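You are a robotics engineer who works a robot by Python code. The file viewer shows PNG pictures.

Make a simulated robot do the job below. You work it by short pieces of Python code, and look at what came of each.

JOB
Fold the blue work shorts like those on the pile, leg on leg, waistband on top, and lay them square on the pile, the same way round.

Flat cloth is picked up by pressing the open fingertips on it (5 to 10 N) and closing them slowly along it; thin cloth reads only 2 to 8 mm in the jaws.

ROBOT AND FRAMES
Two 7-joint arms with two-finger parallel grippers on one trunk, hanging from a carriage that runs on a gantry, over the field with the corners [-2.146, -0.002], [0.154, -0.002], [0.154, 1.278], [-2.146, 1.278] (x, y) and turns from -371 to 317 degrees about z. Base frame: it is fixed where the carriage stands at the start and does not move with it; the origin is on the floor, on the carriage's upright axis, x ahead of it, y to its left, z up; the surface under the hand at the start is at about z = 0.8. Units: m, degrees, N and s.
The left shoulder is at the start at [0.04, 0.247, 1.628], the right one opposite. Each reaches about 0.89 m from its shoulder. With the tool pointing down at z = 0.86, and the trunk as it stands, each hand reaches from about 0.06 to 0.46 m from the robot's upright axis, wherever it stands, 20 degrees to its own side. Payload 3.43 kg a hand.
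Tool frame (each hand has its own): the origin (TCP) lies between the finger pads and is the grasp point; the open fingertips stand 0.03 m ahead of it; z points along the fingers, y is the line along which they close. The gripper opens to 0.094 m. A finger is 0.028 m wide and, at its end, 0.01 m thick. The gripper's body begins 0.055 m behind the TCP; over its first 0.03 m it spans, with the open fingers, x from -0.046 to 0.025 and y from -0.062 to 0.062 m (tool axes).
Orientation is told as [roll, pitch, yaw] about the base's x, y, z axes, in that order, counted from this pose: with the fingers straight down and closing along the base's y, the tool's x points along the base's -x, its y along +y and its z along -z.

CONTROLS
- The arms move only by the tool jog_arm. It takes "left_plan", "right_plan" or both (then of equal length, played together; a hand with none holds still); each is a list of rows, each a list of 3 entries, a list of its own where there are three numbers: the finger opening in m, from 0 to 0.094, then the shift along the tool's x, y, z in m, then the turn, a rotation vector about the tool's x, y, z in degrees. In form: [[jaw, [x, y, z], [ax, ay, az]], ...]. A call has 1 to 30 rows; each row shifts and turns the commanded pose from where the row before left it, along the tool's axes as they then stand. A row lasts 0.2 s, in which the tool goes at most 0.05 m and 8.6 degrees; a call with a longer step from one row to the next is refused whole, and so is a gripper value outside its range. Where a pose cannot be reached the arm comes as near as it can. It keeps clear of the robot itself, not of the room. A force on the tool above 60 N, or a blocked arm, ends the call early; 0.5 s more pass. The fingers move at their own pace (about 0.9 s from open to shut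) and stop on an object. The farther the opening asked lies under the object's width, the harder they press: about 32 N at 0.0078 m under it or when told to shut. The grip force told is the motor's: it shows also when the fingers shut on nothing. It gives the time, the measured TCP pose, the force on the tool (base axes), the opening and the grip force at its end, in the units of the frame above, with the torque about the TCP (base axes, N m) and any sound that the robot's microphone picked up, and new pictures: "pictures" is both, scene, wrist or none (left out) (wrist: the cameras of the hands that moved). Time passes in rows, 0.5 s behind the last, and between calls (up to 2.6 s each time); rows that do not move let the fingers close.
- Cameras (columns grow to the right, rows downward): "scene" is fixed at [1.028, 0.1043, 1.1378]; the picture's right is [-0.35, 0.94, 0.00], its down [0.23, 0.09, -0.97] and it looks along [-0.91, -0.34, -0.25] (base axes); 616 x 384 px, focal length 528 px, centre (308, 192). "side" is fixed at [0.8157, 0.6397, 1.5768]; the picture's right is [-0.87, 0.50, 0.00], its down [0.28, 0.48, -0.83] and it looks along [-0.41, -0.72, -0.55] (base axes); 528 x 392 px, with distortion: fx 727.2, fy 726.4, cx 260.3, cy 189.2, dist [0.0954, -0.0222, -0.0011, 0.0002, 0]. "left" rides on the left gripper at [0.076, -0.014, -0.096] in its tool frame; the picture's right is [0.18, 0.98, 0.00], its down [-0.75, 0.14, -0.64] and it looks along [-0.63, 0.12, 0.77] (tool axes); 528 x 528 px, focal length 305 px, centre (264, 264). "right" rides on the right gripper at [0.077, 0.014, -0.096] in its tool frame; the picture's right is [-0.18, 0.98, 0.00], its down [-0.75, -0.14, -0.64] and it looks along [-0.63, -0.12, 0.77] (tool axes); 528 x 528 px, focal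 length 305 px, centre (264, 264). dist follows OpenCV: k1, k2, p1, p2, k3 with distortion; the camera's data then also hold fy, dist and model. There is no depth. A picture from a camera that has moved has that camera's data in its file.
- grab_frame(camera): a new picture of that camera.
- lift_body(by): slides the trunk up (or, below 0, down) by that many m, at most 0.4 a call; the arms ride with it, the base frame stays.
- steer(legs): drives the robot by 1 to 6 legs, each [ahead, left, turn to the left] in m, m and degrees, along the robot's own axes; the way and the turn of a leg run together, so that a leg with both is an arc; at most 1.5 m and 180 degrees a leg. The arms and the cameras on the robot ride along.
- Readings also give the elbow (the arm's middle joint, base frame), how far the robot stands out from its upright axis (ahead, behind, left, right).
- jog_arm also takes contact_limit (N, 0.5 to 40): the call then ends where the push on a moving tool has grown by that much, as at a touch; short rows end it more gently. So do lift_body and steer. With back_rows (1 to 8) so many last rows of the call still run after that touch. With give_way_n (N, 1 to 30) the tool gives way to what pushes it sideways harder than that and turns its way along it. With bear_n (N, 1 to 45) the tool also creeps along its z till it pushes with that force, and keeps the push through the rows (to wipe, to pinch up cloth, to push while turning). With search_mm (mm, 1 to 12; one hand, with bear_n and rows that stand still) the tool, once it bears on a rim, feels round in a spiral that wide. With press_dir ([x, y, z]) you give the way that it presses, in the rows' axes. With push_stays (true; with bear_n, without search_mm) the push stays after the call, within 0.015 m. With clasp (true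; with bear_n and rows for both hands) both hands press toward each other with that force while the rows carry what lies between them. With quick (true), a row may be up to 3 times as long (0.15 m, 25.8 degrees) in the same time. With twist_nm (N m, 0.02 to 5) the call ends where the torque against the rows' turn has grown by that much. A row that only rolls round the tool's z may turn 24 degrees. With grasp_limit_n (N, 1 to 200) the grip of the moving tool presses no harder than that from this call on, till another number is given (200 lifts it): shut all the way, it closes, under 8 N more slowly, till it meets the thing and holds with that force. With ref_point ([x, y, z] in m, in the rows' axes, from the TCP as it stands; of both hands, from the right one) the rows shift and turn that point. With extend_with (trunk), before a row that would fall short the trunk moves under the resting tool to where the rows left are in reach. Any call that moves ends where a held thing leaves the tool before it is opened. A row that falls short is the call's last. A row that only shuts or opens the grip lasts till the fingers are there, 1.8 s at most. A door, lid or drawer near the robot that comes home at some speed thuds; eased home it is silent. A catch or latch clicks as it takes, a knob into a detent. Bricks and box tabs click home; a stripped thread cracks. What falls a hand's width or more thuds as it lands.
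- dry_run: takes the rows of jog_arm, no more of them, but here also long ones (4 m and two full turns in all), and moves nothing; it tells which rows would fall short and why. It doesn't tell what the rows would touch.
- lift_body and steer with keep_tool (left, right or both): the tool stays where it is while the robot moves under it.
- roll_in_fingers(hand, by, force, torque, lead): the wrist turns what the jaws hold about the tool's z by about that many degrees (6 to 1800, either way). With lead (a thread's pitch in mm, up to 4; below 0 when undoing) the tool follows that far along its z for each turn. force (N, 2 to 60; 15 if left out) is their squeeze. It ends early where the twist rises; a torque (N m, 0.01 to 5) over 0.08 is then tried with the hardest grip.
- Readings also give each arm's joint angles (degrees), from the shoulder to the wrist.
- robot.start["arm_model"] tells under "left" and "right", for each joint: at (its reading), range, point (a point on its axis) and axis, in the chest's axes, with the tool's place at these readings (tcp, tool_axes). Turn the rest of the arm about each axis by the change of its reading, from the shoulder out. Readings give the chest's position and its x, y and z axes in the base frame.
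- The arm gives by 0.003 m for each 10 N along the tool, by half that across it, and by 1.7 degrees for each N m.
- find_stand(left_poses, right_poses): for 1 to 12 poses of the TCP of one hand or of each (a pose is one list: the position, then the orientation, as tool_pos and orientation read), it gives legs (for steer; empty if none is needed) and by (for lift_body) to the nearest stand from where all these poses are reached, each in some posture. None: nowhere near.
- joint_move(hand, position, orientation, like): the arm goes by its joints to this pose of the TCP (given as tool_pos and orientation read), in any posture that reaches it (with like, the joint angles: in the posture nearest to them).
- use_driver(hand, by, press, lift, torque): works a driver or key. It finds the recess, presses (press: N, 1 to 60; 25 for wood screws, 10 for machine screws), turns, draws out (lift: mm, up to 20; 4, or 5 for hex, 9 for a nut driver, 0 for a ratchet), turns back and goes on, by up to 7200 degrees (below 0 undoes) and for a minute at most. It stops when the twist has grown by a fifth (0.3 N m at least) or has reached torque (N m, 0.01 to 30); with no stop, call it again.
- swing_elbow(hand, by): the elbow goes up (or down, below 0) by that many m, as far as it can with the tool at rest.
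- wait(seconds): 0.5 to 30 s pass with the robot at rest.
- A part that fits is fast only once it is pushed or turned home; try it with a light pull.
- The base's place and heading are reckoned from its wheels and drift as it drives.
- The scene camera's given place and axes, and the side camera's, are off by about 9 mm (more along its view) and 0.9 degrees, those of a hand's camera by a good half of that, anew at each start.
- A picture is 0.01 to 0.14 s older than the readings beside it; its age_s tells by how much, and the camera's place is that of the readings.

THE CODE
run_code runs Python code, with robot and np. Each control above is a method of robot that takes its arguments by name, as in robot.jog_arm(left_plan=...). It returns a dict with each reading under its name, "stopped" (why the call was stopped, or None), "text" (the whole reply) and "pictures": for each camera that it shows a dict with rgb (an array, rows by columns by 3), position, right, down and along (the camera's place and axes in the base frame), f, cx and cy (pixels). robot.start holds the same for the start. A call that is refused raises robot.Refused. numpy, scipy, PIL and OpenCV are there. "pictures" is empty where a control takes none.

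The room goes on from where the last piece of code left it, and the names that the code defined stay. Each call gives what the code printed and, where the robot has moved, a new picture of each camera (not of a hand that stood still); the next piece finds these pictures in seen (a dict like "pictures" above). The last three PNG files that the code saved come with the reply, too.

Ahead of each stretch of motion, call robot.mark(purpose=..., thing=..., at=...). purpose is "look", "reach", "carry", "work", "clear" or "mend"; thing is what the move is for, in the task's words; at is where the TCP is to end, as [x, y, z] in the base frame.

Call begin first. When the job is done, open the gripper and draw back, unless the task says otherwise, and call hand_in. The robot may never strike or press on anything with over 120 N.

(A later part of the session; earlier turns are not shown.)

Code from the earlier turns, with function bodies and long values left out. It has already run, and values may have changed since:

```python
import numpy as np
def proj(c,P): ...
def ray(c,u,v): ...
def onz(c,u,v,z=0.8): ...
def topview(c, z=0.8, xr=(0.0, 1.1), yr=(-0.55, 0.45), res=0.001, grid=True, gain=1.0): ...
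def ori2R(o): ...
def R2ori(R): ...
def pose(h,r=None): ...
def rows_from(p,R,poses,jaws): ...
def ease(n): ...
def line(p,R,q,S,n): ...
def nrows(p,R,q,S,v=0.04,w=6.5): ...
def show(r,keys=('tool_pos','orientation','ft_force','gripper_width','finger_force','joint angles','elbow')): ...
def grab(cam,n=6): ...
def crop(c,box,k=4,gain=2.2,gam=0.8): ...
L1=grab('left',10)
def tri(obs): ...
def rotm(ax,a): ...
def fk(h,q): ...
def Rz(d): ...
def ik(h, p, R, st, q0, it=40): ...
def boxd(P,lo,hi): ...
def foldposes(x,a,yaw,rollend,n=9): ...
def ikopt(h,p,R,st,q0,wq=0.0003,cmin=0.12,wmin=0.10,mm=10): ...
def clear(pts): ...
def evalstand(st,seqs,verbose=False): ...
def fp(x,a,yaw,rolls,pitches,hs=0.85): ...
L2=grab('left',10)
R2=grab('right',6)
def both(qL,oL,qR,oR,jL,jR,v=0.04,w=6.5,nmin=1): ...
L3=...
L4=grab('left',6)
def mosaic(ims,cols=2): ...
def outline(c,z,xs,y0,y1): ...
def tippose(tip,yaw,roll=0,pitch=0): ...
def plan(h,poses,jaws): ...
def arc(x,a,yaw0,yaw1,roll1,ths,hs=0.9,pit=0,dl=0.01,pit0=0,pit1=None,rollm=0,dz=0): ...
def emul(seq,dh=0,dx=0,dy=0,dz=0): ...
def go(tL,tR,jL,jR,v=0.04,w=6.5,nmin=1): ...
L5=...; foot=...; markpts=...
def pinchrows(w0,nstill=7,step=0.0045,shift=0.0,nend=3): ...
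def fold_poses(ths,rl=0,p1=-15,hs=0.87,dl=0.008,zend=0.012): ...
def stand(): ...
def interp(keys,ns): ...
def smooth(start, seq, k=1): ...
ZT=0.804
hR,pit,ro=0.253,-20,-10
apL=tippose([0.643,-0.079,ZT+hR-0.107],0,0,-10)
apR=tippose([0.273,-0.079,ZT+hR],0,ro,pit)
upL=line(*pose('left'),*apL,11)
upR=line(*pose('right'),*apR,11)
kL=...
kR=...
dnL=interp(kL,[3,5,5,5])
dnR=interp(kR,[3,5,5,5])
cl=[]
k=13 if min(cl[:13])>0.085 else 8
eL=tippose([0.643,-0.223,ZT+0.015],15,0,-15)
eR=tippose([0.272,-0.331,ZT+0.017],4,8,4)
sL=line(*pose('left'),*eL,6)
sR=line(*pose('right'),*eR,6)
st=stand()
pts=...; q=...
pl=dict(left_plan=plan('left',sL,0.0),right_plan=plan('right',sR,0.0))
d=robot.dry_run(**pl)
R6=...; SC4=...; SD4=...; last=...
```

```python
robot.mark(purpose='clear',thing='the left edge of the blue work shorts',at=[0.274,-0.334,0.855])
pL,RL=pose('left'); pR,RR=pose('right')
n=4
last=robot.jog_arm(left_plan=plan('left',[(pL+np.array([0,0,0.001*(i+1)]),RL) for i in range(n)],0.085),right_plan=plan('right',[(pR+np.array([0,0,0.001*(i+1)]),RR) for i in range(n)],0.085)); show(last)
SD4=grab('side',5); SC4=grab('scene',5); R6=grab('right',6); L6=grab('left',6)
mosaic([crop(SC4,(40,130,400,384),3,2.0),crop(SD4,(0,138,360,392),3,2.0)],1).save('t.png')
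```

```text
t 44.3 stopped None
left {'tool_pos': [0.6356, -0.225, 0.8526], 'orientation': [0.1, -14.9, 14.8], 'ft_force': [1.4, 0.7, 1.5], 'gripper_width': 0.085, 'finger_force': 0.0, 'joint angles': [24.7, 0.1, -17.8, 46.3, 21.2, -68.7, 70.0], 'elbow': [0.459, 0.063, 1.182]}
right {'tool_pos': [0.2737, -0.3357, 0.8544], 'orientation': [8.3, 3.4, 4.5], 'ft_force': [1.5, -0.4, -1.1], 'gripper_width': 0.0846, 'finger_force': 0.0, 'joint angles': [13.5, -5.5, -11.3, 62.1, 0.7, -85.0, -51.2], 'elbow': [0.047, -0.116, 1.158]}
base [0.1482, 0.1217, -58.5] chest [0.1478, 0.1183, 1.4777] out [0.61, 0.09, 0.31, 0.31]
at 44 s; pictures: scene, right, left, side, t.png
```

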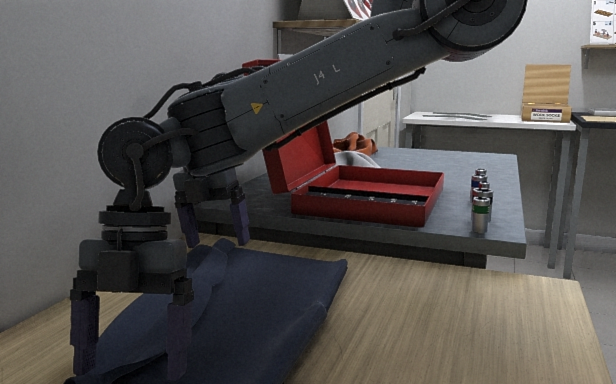

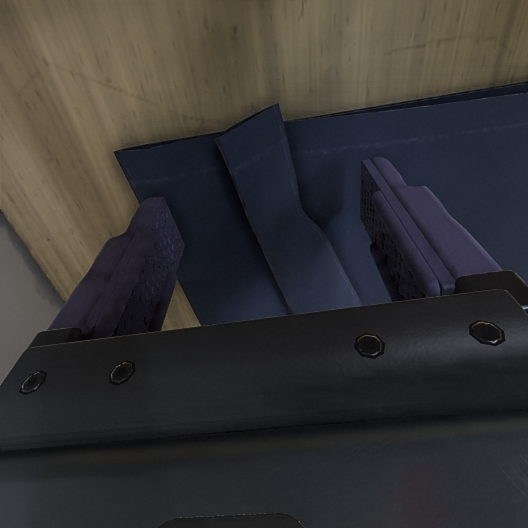

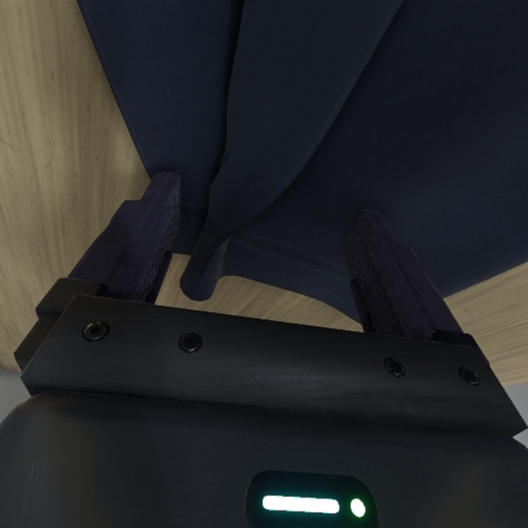

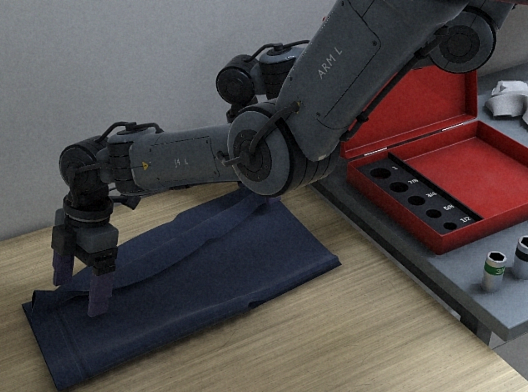

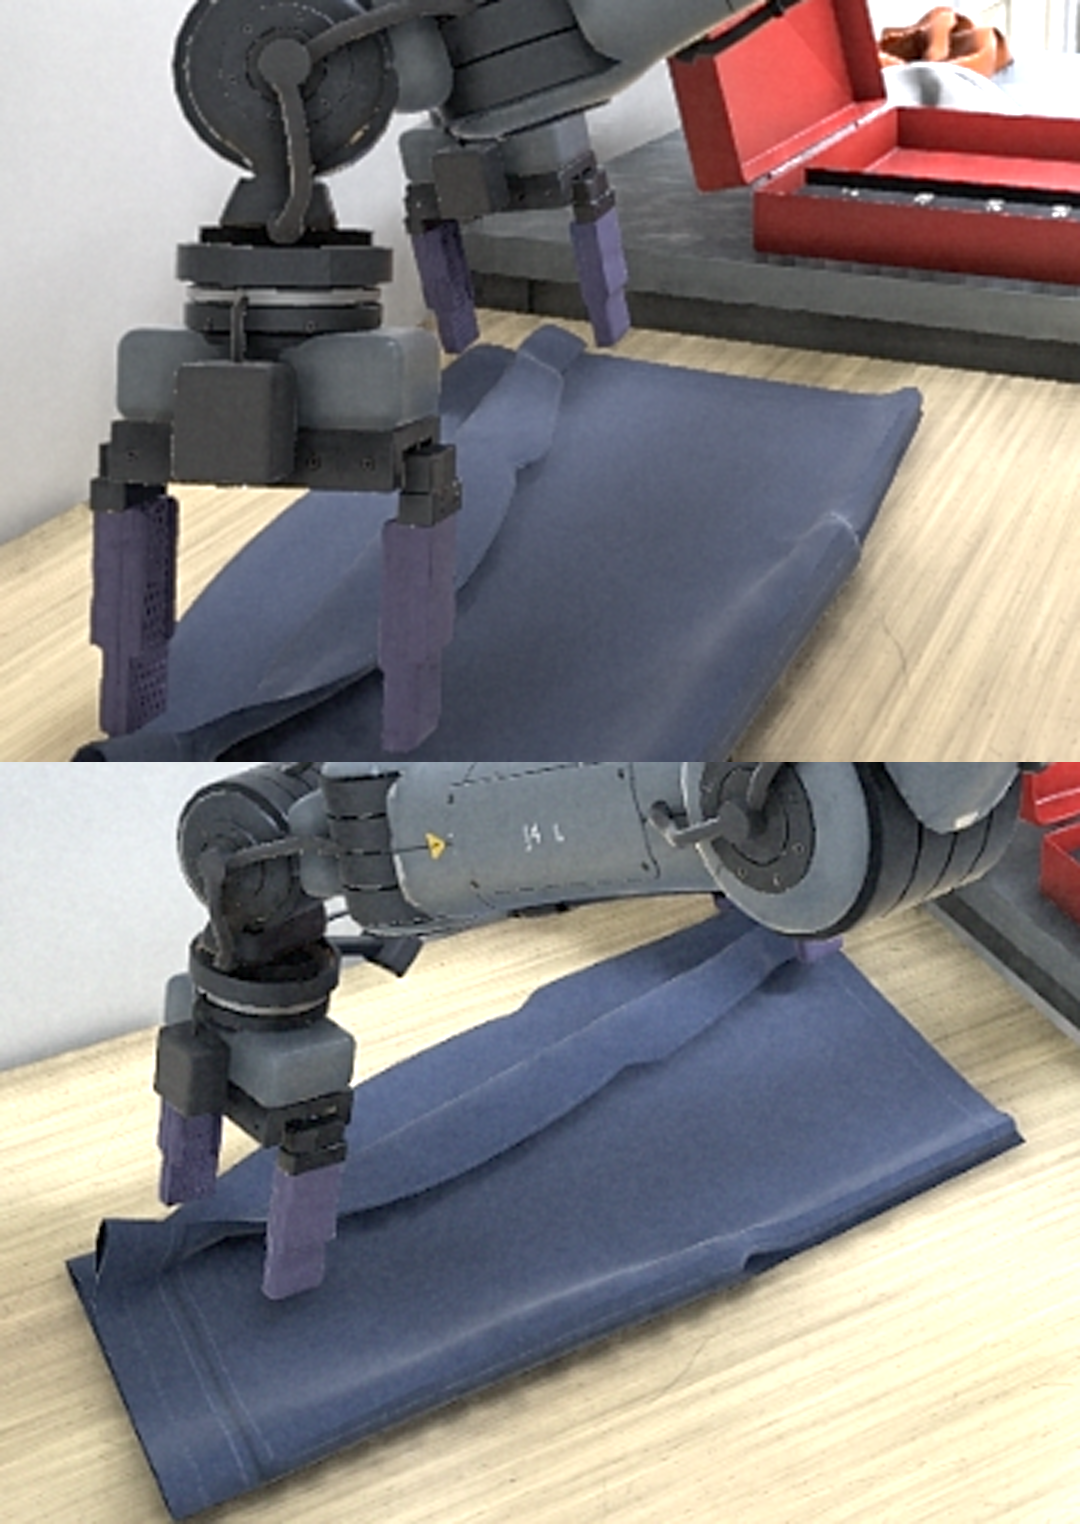

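```python
mosaic([topview(c,z=0.815,xr=(0.18,0.78),yr=(-0.46,-0.02),res=0.0007,gain=2.0) for c in (SD4,SC4,L6)],3).save('t.png')
for nm,a,b in [('notch',(40+525/3,130+465/3),(625/3,138+(1066-762)/3))]:
    print(nm,tri([(SC4,a),(SD4,b)]))
```

```text
notch (array([ 0.39666058, -0.27441263,  0.80920848]), [0.002750873110563583, 0.002750873110563768])
at 44 s; pictures: t.png
```

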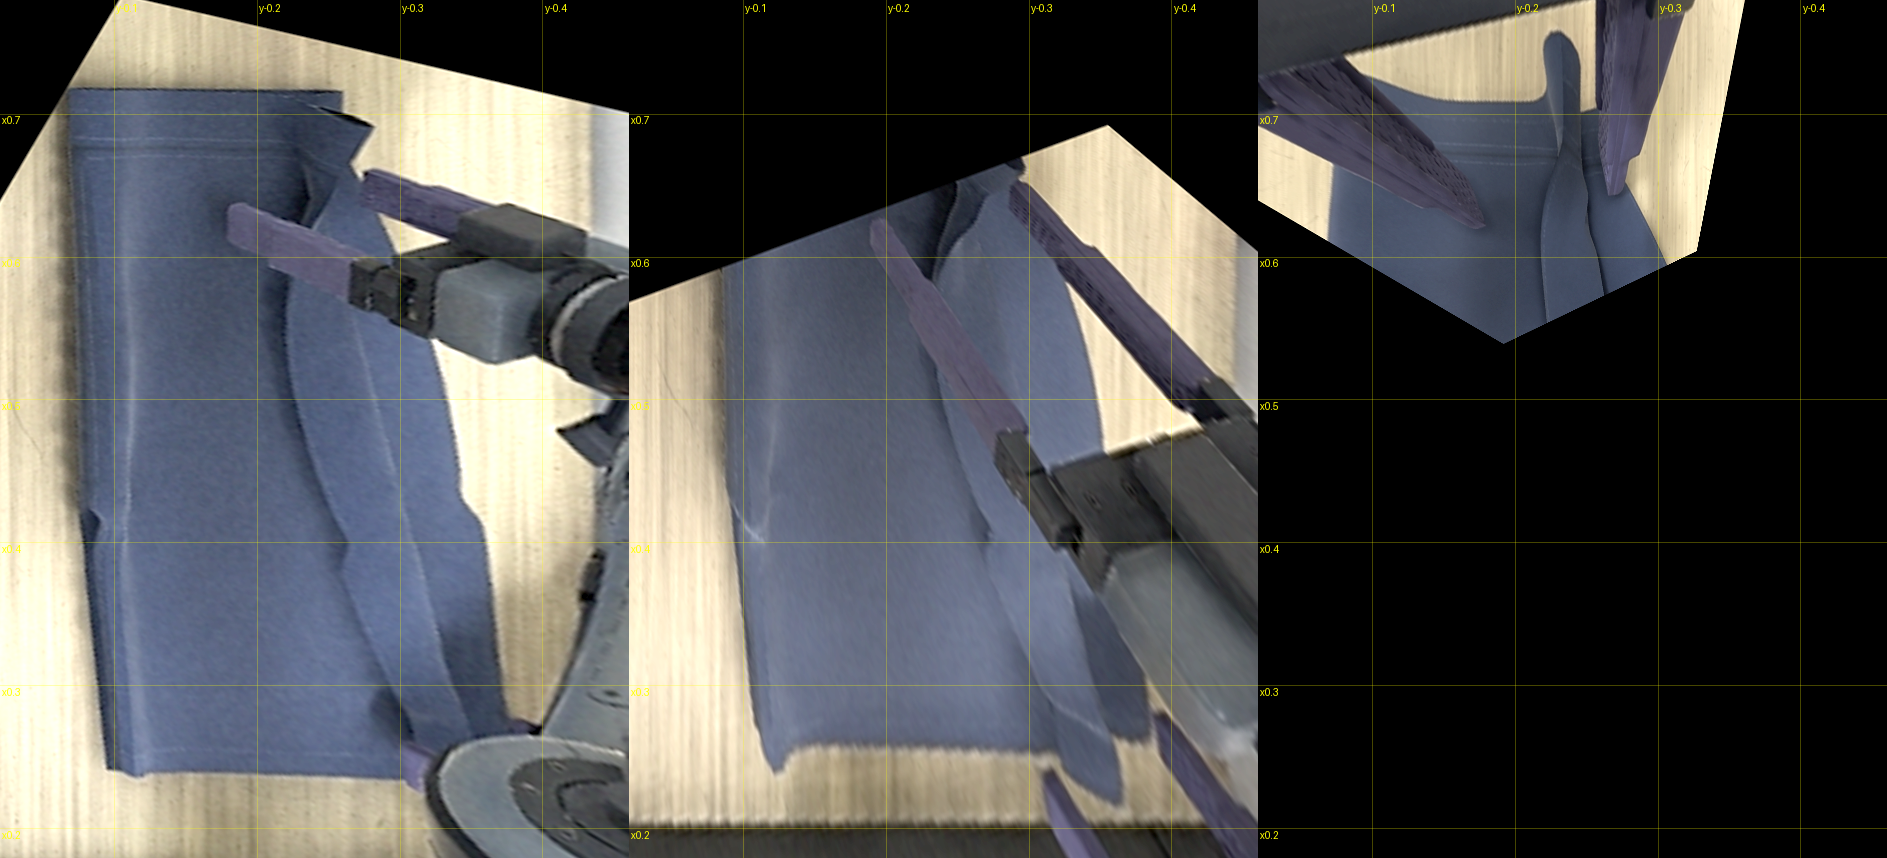

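```python
nrm=np.array([0.26,-0.966,0])
def brush(h,p0,length,yaw,z=0.8085,pit=0):
    p,R=pose(h); tip=p+0.03*R[:,2]; p0=np.array([p0[0],p0[1],z])
    k=[(p,R),tippose(tip+np.array([0,0.015,0.04]),yaw,0,pit),tippose(p0+np.array([0,0.005,0.04]),yaw,0,pit),tippose(p0,yaw,0,pit),
       tippose(p0+nrm*length*0.72,yaw,0,pit),tippose(p0+nrm*length+np.array([0,0,0.012]),yaw,0,pit),tippose(p0+nrm*length*0.95+np.array([0,0,0.07]),yaw,0,pit)]
    return interp(k,[3,4,3,7,3,3])
sL=brush('left',(0.535,-0.19),0.11,15,pit=-3); sR=brush('right',(0.335,-0.24),0.11,15)
jw=[0.085]*2+[0.0]*21
st=stand(); q=last['right_joint angles']; cl=[]
for p,R in sR: q,e,er,pts=ik('right',p,R,st,q); cl.append(clear(pts))
print(np.min(cl,0))
pl=dict(left_plan=plan('left',sL,jw),right_plan=plan('right',sR,jw))
d=robot.dry_run(**pl); print(d['text'])
if 'every row' in d['text'] and np.min(cl,0)[0]>0.075:
    robot.mark(purpose='mend',thing='brush flat the turned-back edge of the blue work shorts',at=sR[-4][0].tolist())
    last=robot.jog_arm(**pl); show(last)
    SD4=grab('side',5); SC4=grab('scene',5); R6=grab('right',6); L6=grab('left',6)
    mosaic([crop(SC4,(40,130,400,384),3,2.0),crop(SD4,(0,138,360,392),3,2.0)],1).save('t.png')
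```

```text
[0.08429994 0.10830646]
every row is in reach
t 49.4 stopped None
left {'tool_pos': [0.5606, -0.292, 0.9086], 'orientation': [-0.3, -3.1, 15.0], 'ft_force': [1.1, 0.3, -0.5], 'gripper_width': 0.0, 'finger_force': 25.3, 'joint angles': [27.5, -8.1, -12.4, 50.7, 22.0, -78.0, 66.9], 'elbow': [0.427, 0.0281, 1.196]}
right {'tool_pos': [0.3617, -0.3408, 0.9084], 'orientation': [-0.1, 0.0, 14.8], 'ft_force': [0.4, -0.2, -0.5], 'gripper_width': 0.0, 'finger_force': 23.1, 'joint angles': [18.7, -7.3, -21.2, 63.3, -1.4, -83.3, -49.9], 'elbow': [0.075, -0.131, 1.171]}
base [0.1482, 0.1217, -58.5] chest [0.1479, 0.1182, 1.4783] out [0.62, 0.09, 0.31, 0.31]
at 49 s; pictures: scene, right, left, side, t.png
```

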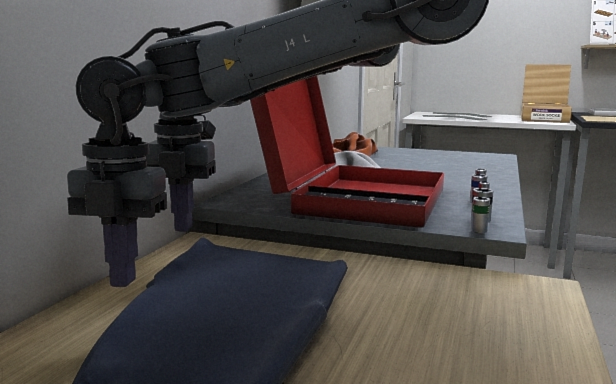

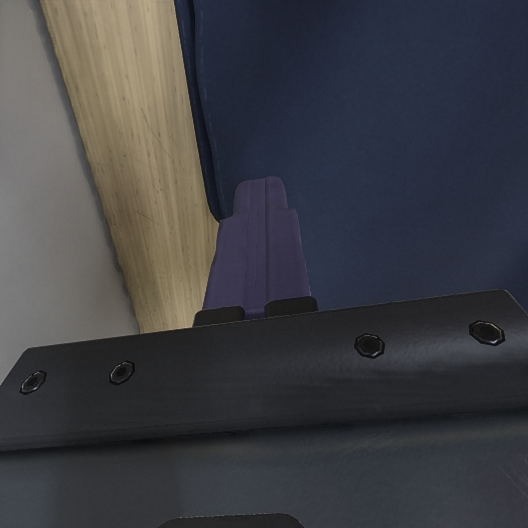

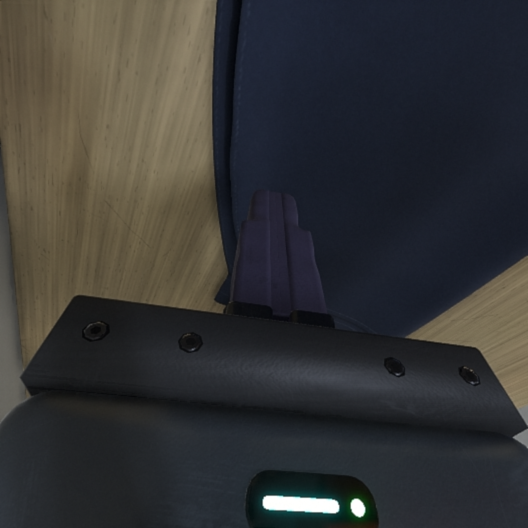

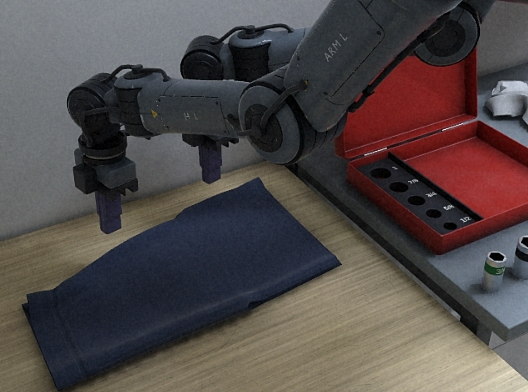

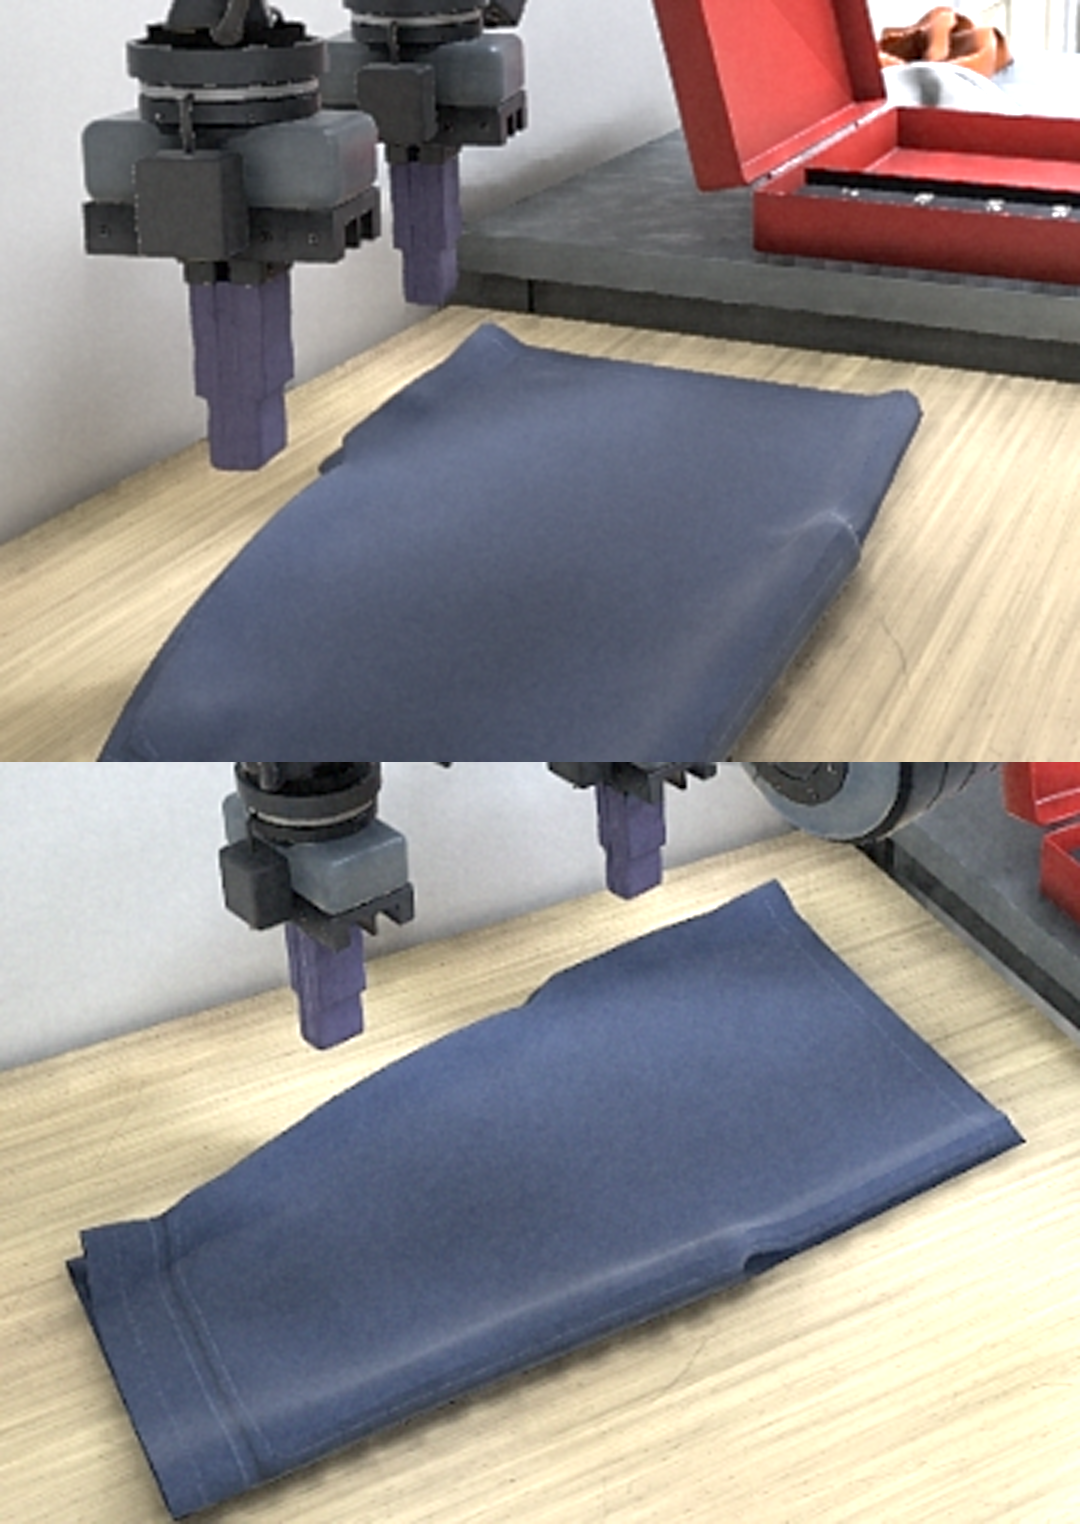

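```python
show(last)
SD5=grab('side',6); SC5=grab('scene',6); R7=grab('right',5); L7=grab('left',5)
print(L7['position'],R7['position'])
mosaic([topview(c,z=0.806,xr=(0.18,0.78),yr=(-0.46,-0.02),res=0.0009,gain=2.0) for c in (SD5,SC5,L7,R7)],4).save('t.png')
```

```text
t 49.4 stopped None
left {'tool_pos': [0.5606, -0.292, 0.9086], 'orientation': [-0.3, -3.1, 15.0], 'ft_force': [1.1, 0.3, -0.5], 'gripper_width': 0.0, 'finger_force': 25.3, 'joint angles': [27.5, -8.1, -12.4, 50.7, 22.0, -78.0, 66.9], 'elbow': [0.427, 0.0281, 1.196]}
right {'tool_pos': [0.3617, -0.3408, 0.9084], 'orientation': [-0.1, 0.0, 14.8], 'ft_force': [0.4, -0.2, -0.5], 'gripper_width': 0.0, 'finger_force': 23.1, 'joint angles': [18.7, -7.3, -21.2, 63.3, -1.4, -83.3, -49.9], 'elbow': [0.075, -0.131, 1.171]}
base [0.1482, 0.1217, -58.5] chest [0.1479, 0.1182, 1.4783] out [0.62, 0.09, 0.31, 0.31]
[ 0.4857 -0.326   1.0008] [ 0.2828 -0.3459  1.0046]
at 49 s; pictures: t.png
```

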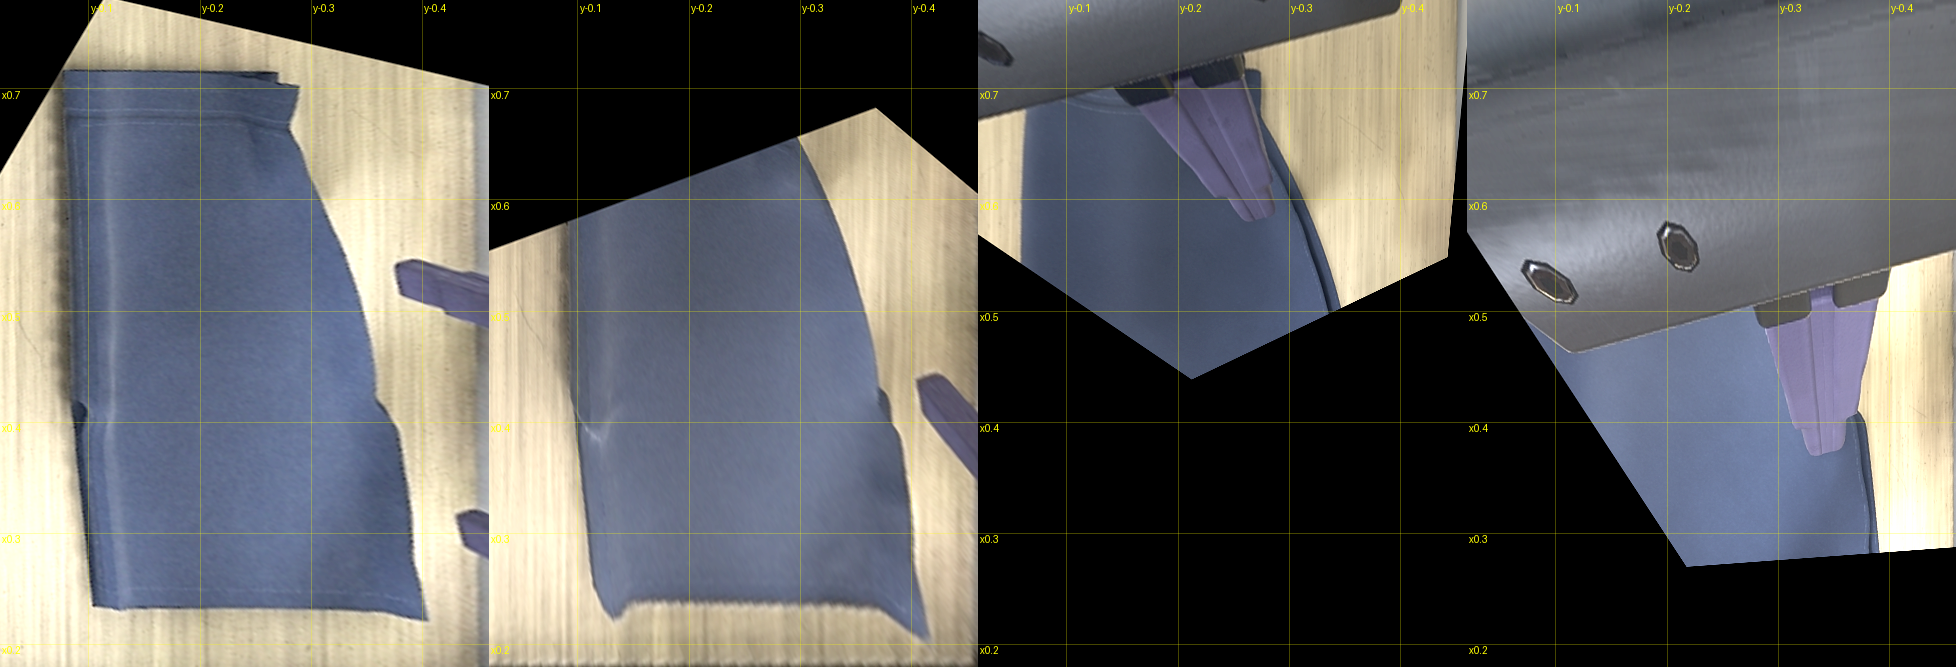

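```python
# refine the pile with the views at hand
mosaic([topview(c,z=0.836,xr=(0.75,1.25),yr=(-0.2,0.28),res=0.0008,gain=2.0) for c in (L1,L2,L3,L4,R2,L5)],3).save('t.png')
A=np.array([0.906,0.197]); PH=-18.3
e1=np.array([np.cos(np.radians(PH)),np.sin(np.radians(PH))]); e2=np.array([e1[1],-e1[0]])
def pp(s,t,z): return np.r_[A+s*e1+t*e2,z]
def shoulder(h,st):
    return Rz(st[2])@np.array([0.04,0.2462 if h=='left' else -0.2462,0])+np.array([st[0],st[1],st[3]])
def smax(h,st,t,z,L=0.918):
    ss=np.linspace(0,0.4,401); S=shoulder(h,st)
    return max(s for s in ss if np.linalg.norm(pp(s,t,z)-S)<=L)
for cz in (1.18,1.22,1.26):
  for yc in (0.0,0.04,0.08,0.118):
    best=max(((min(smax('left',(0.154,yc,hd,cz),0.035,1.085),smax('right',(0.154,yc,hd,cz),0.245,1.085)),hd) for hd in np.arange(-16,-5,0.5)))
    print(cz,yc,best)
```

```text
1.18 0.0 (np.float64(0.245), np.float64(-8.0))
1.18 0.04 (np.float64(0.243), np.float64(-9.5))
1.18 0.08 (np.float64(0.24), np.float64(-11.0))
1.18 0.118 (np.float64(0.23600000000000002), np.float64(-12.0))
1.22 0.0 (np.float64(0.23900000000000002), np.float64(-8.0))
1.22 0.04 (np.float64(0.23800000000000002), np.float64(-9.5))
1.22 0.08 (np.float64(0.23500000000000001), np.float64(-11.0))
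1.22 0.118 (np.float64(0.231), np.float64(-12.0))
1.26 0.0 (np.float64(0.232), np.float64(-8.0))
1.26 0.04 (np.float64(0.23), np.float64(-9.0))
1.26 0.08 (np.float64(0.227), np.float64(-10.5))
1.26 0.118 (np.float64(0.224), np.float64(-12.0))
at 49 s; pictures: t.png
```

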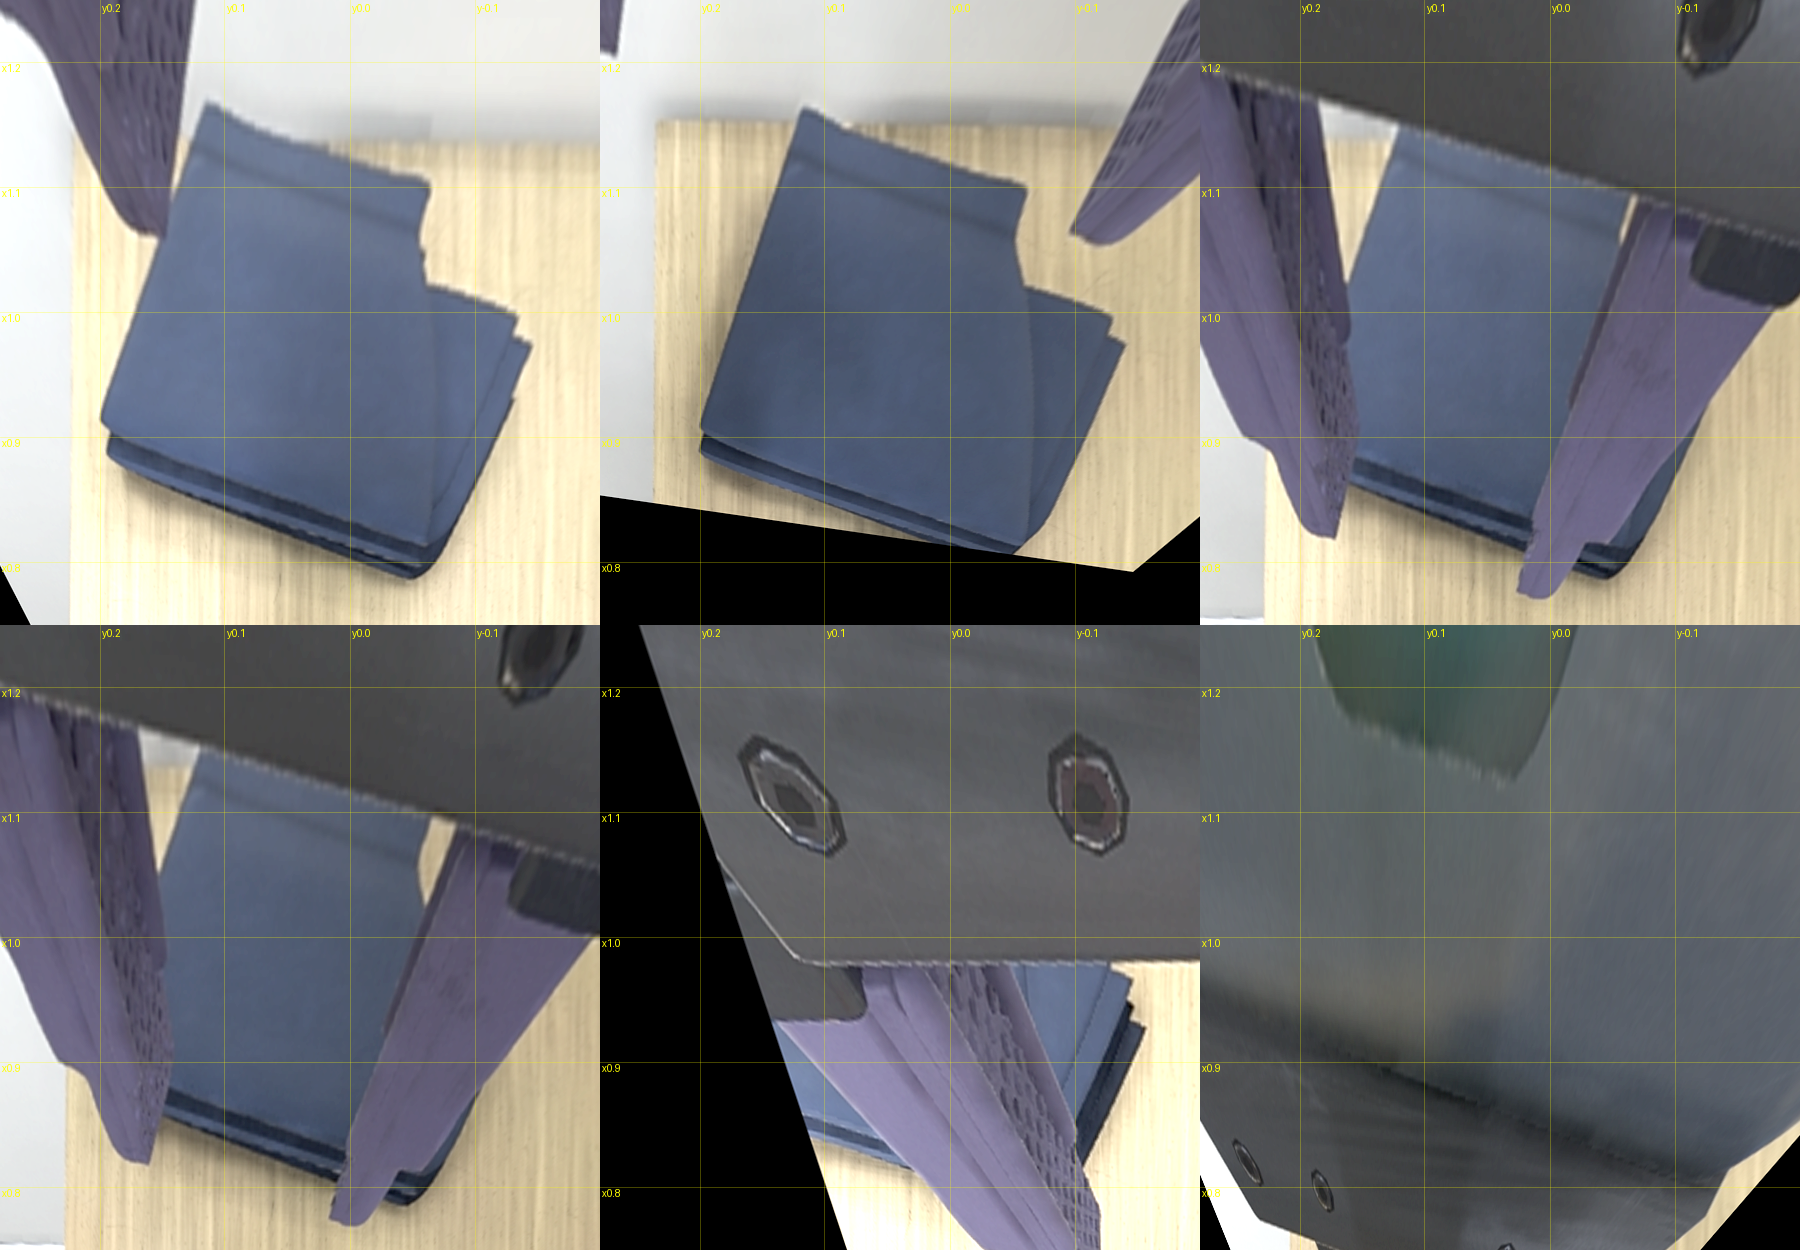

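```python
XF=0.44
tL=tippose([XF,-0.112,0.875],-90,0,0); tR=tippose([XF,-0.317,0.875],-90,0,0)
pl=go(tL,tR,0.06,0.06,v=0.04,w=8.0)
print(len(pl['left_plan']),robot.dry_run(**pl)['text'])
st=stand(); qL=last['left_joint angles']; qR=last['right_joint angles']
for (p,R),(p2,R2_) in zip(line(*pose('left'),*tL,10),line(*pose('right'),*tR,10)):
    qL,e,er,pl_=ik('left',p,R,st,qL); qR,e2_,er2,pr_=ik('right',p2,R2_,st,qR)
print(qL.round(),qR.round(),round(e,4),round(e2_,4),np.round(clear(pr_),3))
for u in np.linspace(0,1,6)[1:]:
    s_=(st[0],st[1],st[2]+u*(-10-st[2]),st[3])
    qL,e,er,pl_=ik('left',*tL,s_,qL); qR,e2_,er2,pr_=ik('right',*tR,s_,qR)
    print(np.round(s_,3),qL.round(),qR.round(),round(e,4),round(e2_,4),pr_[3].round(3),np.round(clear(pr_),3))
for yc in (0.09,0.06):
    s_=(0.153,yc,-10,st[3])
    qL,e,er,pl_=ik('left',*tL,s_,qL); qR,e2_,er2,pr_=ik('right',*tR,s_,qR)
    print(np.round(s_,3),qL.round(),qR.round(),round(e,4),round(e2_,4),pr_[3].round(3),np.round(clear(pr_),3))
for z in (0.84,0.805):
    qL,e,er,pl_=ik('left',*tippose([XF,-0.112,z],-90),s_,qL); qR,e2_,er2,pr_=ik('right',*tippose([XF,-0.317,z],-90),s_,qR)
    print(z,qL.round(),qR.round(),round(e,4),round(e2_,4),pr_[3].round(3),np.round(clear(pr_),3))
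```

```text
18 every row is in reach
[ -9.   3. -16.  98. -24. -88.   9.] [ 30. -21. -20.  40.  25. -73.  34.] 0.0002 0.0 [0.187 0.138]
[  0.148   0.118 -49.021   1.478] [ -2.   2. -24.  91. -25. -88.   8.] [ 22. -14. -17.  55.  31. -79.  31.] 0.0001 0.0 [ 0.154 -0.129  1.187] [0.177 0.138]
[  0.148   0.118 -39.266   1.478] [  4.  -1. -32.  83. -26. -87.   7.] [ 16.  -8. -12.  67.  35. -83.  30.] 0.0001 0.0 [ 0.148 -0.133  1.164] [0.169 0.138]
[  0.148   0.118 -29.511   1.478] [ 10.  -6. -40.  75. -26. -86.   6.] [  9.  -3.  -5.  77.  37. -86.  29.] 0.0001 0.0 [ 0.145 -0.137  1.149] [0.164 0.138]
[  0.148   0.118 -19.755   1.478] [ 14. -11. -47.  66. -27. -83.   4.] [  2.  -2.   4.  86.  39. -87.  27.] 0.0001 0.0 [ 0.146 -0.135  1.141] [0.165 0.138]
[  0.148   0.118 -10.      1.478] [ 18. -17. -53.  57. -27. -80.   2.] [ -4.  -3.  15.  93.  40. -88.  25.] 0.0002 0.0 [ 0.153 -0.125  1.138] [0.173 0.138]
[  0.153   0.09  -10.      1.478] [ 14. -13. -52.  65. -29. -83.   2.] [ -7.  -3.  11.  96.  42. -88.  27.] 0.0 0.0 [ 0.142 -0.146  1.138] [0.155 0.138]
[  0.153   0.06  -10.      1.478] [ 11.  -9. -50.  72. -31. -85.   2.] [ -9.  -3.   6.  97.  44. -87.  30.] 0.0 0.0 [ 0.13  -0.173  1.139] [0.132 0.138]
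0.84 [ 14.  -9. -54.  64. -29. -78.   2.] [ -7.  -8.  12.  91.  41. -80.  27.] 0.0 0.0001 [ 0.148 -0.148  1.141] [0.156 0.138]
0.805 [ 16. -10. -57.  55. -26. -70.   2.] [ -4. -12.  18.  84.  36. -73.  26.] 0.0001 0.0001 [ 0.166 -0.133  1.143] [0.173 0.138]
at 49 s; pictures: scene, side
```

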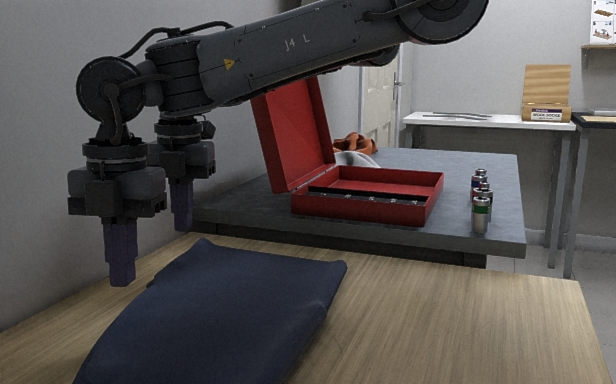

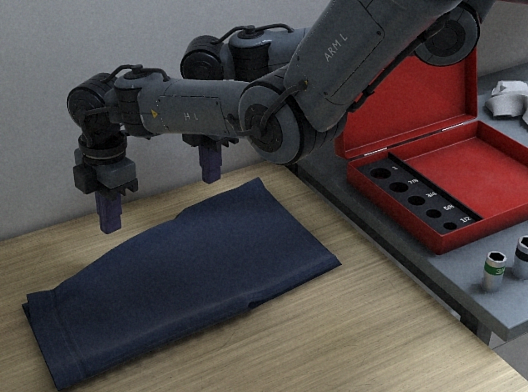

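```python
robot.mark(purpose='reach',thing='the crotch line of the half-folded blue work shorts',at=tR[0].tolist())
last=robot.jog_arm(**pl); show(last)
if last['stopped'] is None and last['right_elbow'][1]>-0.2:
    last=robot.steer(legs=[[0,0,48.8],[0.0155,-0.056,0]],keep_tool='both'); show(last)
L8=grab('left',5); R8=grab('right',5)
mosaic([markpts(L8,foot('left',0.806)).crop((0,0,1056,700)),markpts(R8,foot('right',0.806)).crop((0,0,1056,700))],1).save('t.png')
```

```text
t 54.4 stopped None
left {'tool_pos': [0.4394, -0.1127, 0.9048], 'orientation': [-0.2, 0.0, -89.8], 'ft_force': [1.7, -2.0, 2.5], 'gripper_width': 0.0597, 'finger_force': 0.1, 'joint angles': [-8.9, 3.2, -15.7, 97.5, -23.1, -88.0, 8.1], 'elbow': [0.376, 0.237, 1.139]}
right {'tool_pos': [0.4401, -0.3164, 0.9053], 'orientation': [-0.2, -0.2, -90.0], 'ft_force': [-0.1, -0.4, -1.3], 'gripper_width': 0.0597, 'finger_force': 0.1, 'joint angles': [29.7, -15.1, -25.8, 43.4, -1.9, -76.5, 62.6], 'elbow': [0.14, -0.149, 1.211]}
base [0.1482, 0.1217, -58.5] chest [0.1478, 0.1182, 1.4778] out [0.58, 0.09, 0.32, 0.32]
t 59.2 stopped None
left {'tool_pos': [0.4373, -0.1155, 0.9049], 'orientation': [-0.2, 0.3, -90.3], 'ft_force': [4.5, 0.2, -1.4], 'gripper_width': 0.0597, 'finger_force': 0.1, 'joint angles': [11.1, -6.6, -40.5, 72.9, -29.2, -85.4, 8.2], 'elbow': [0.349, 0.222, 1.154]}
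right {'tool_pos': [0.4351, -0.3196, 0.9055], 'orientation': [0.0, -0.1, -90.3], 'ft_force': [0.7, 0.7, -0.9], 'gripper_width': 0.0597, 'finger_force': 0.0, 'joint angles': [5.2, 0.0, -0.2, 82.2, 1.8, -87.3, 60.2], 'elbow': [0.12, -0.147, 1.143]}
base [0.1484, 0.1177, -28.4] chest [0.1477, 0.1183, 1.4777] out [0.52, 0.09, 0.31, 0.3]
at 59 s; pictures: scene, right, left, side, t.png
```

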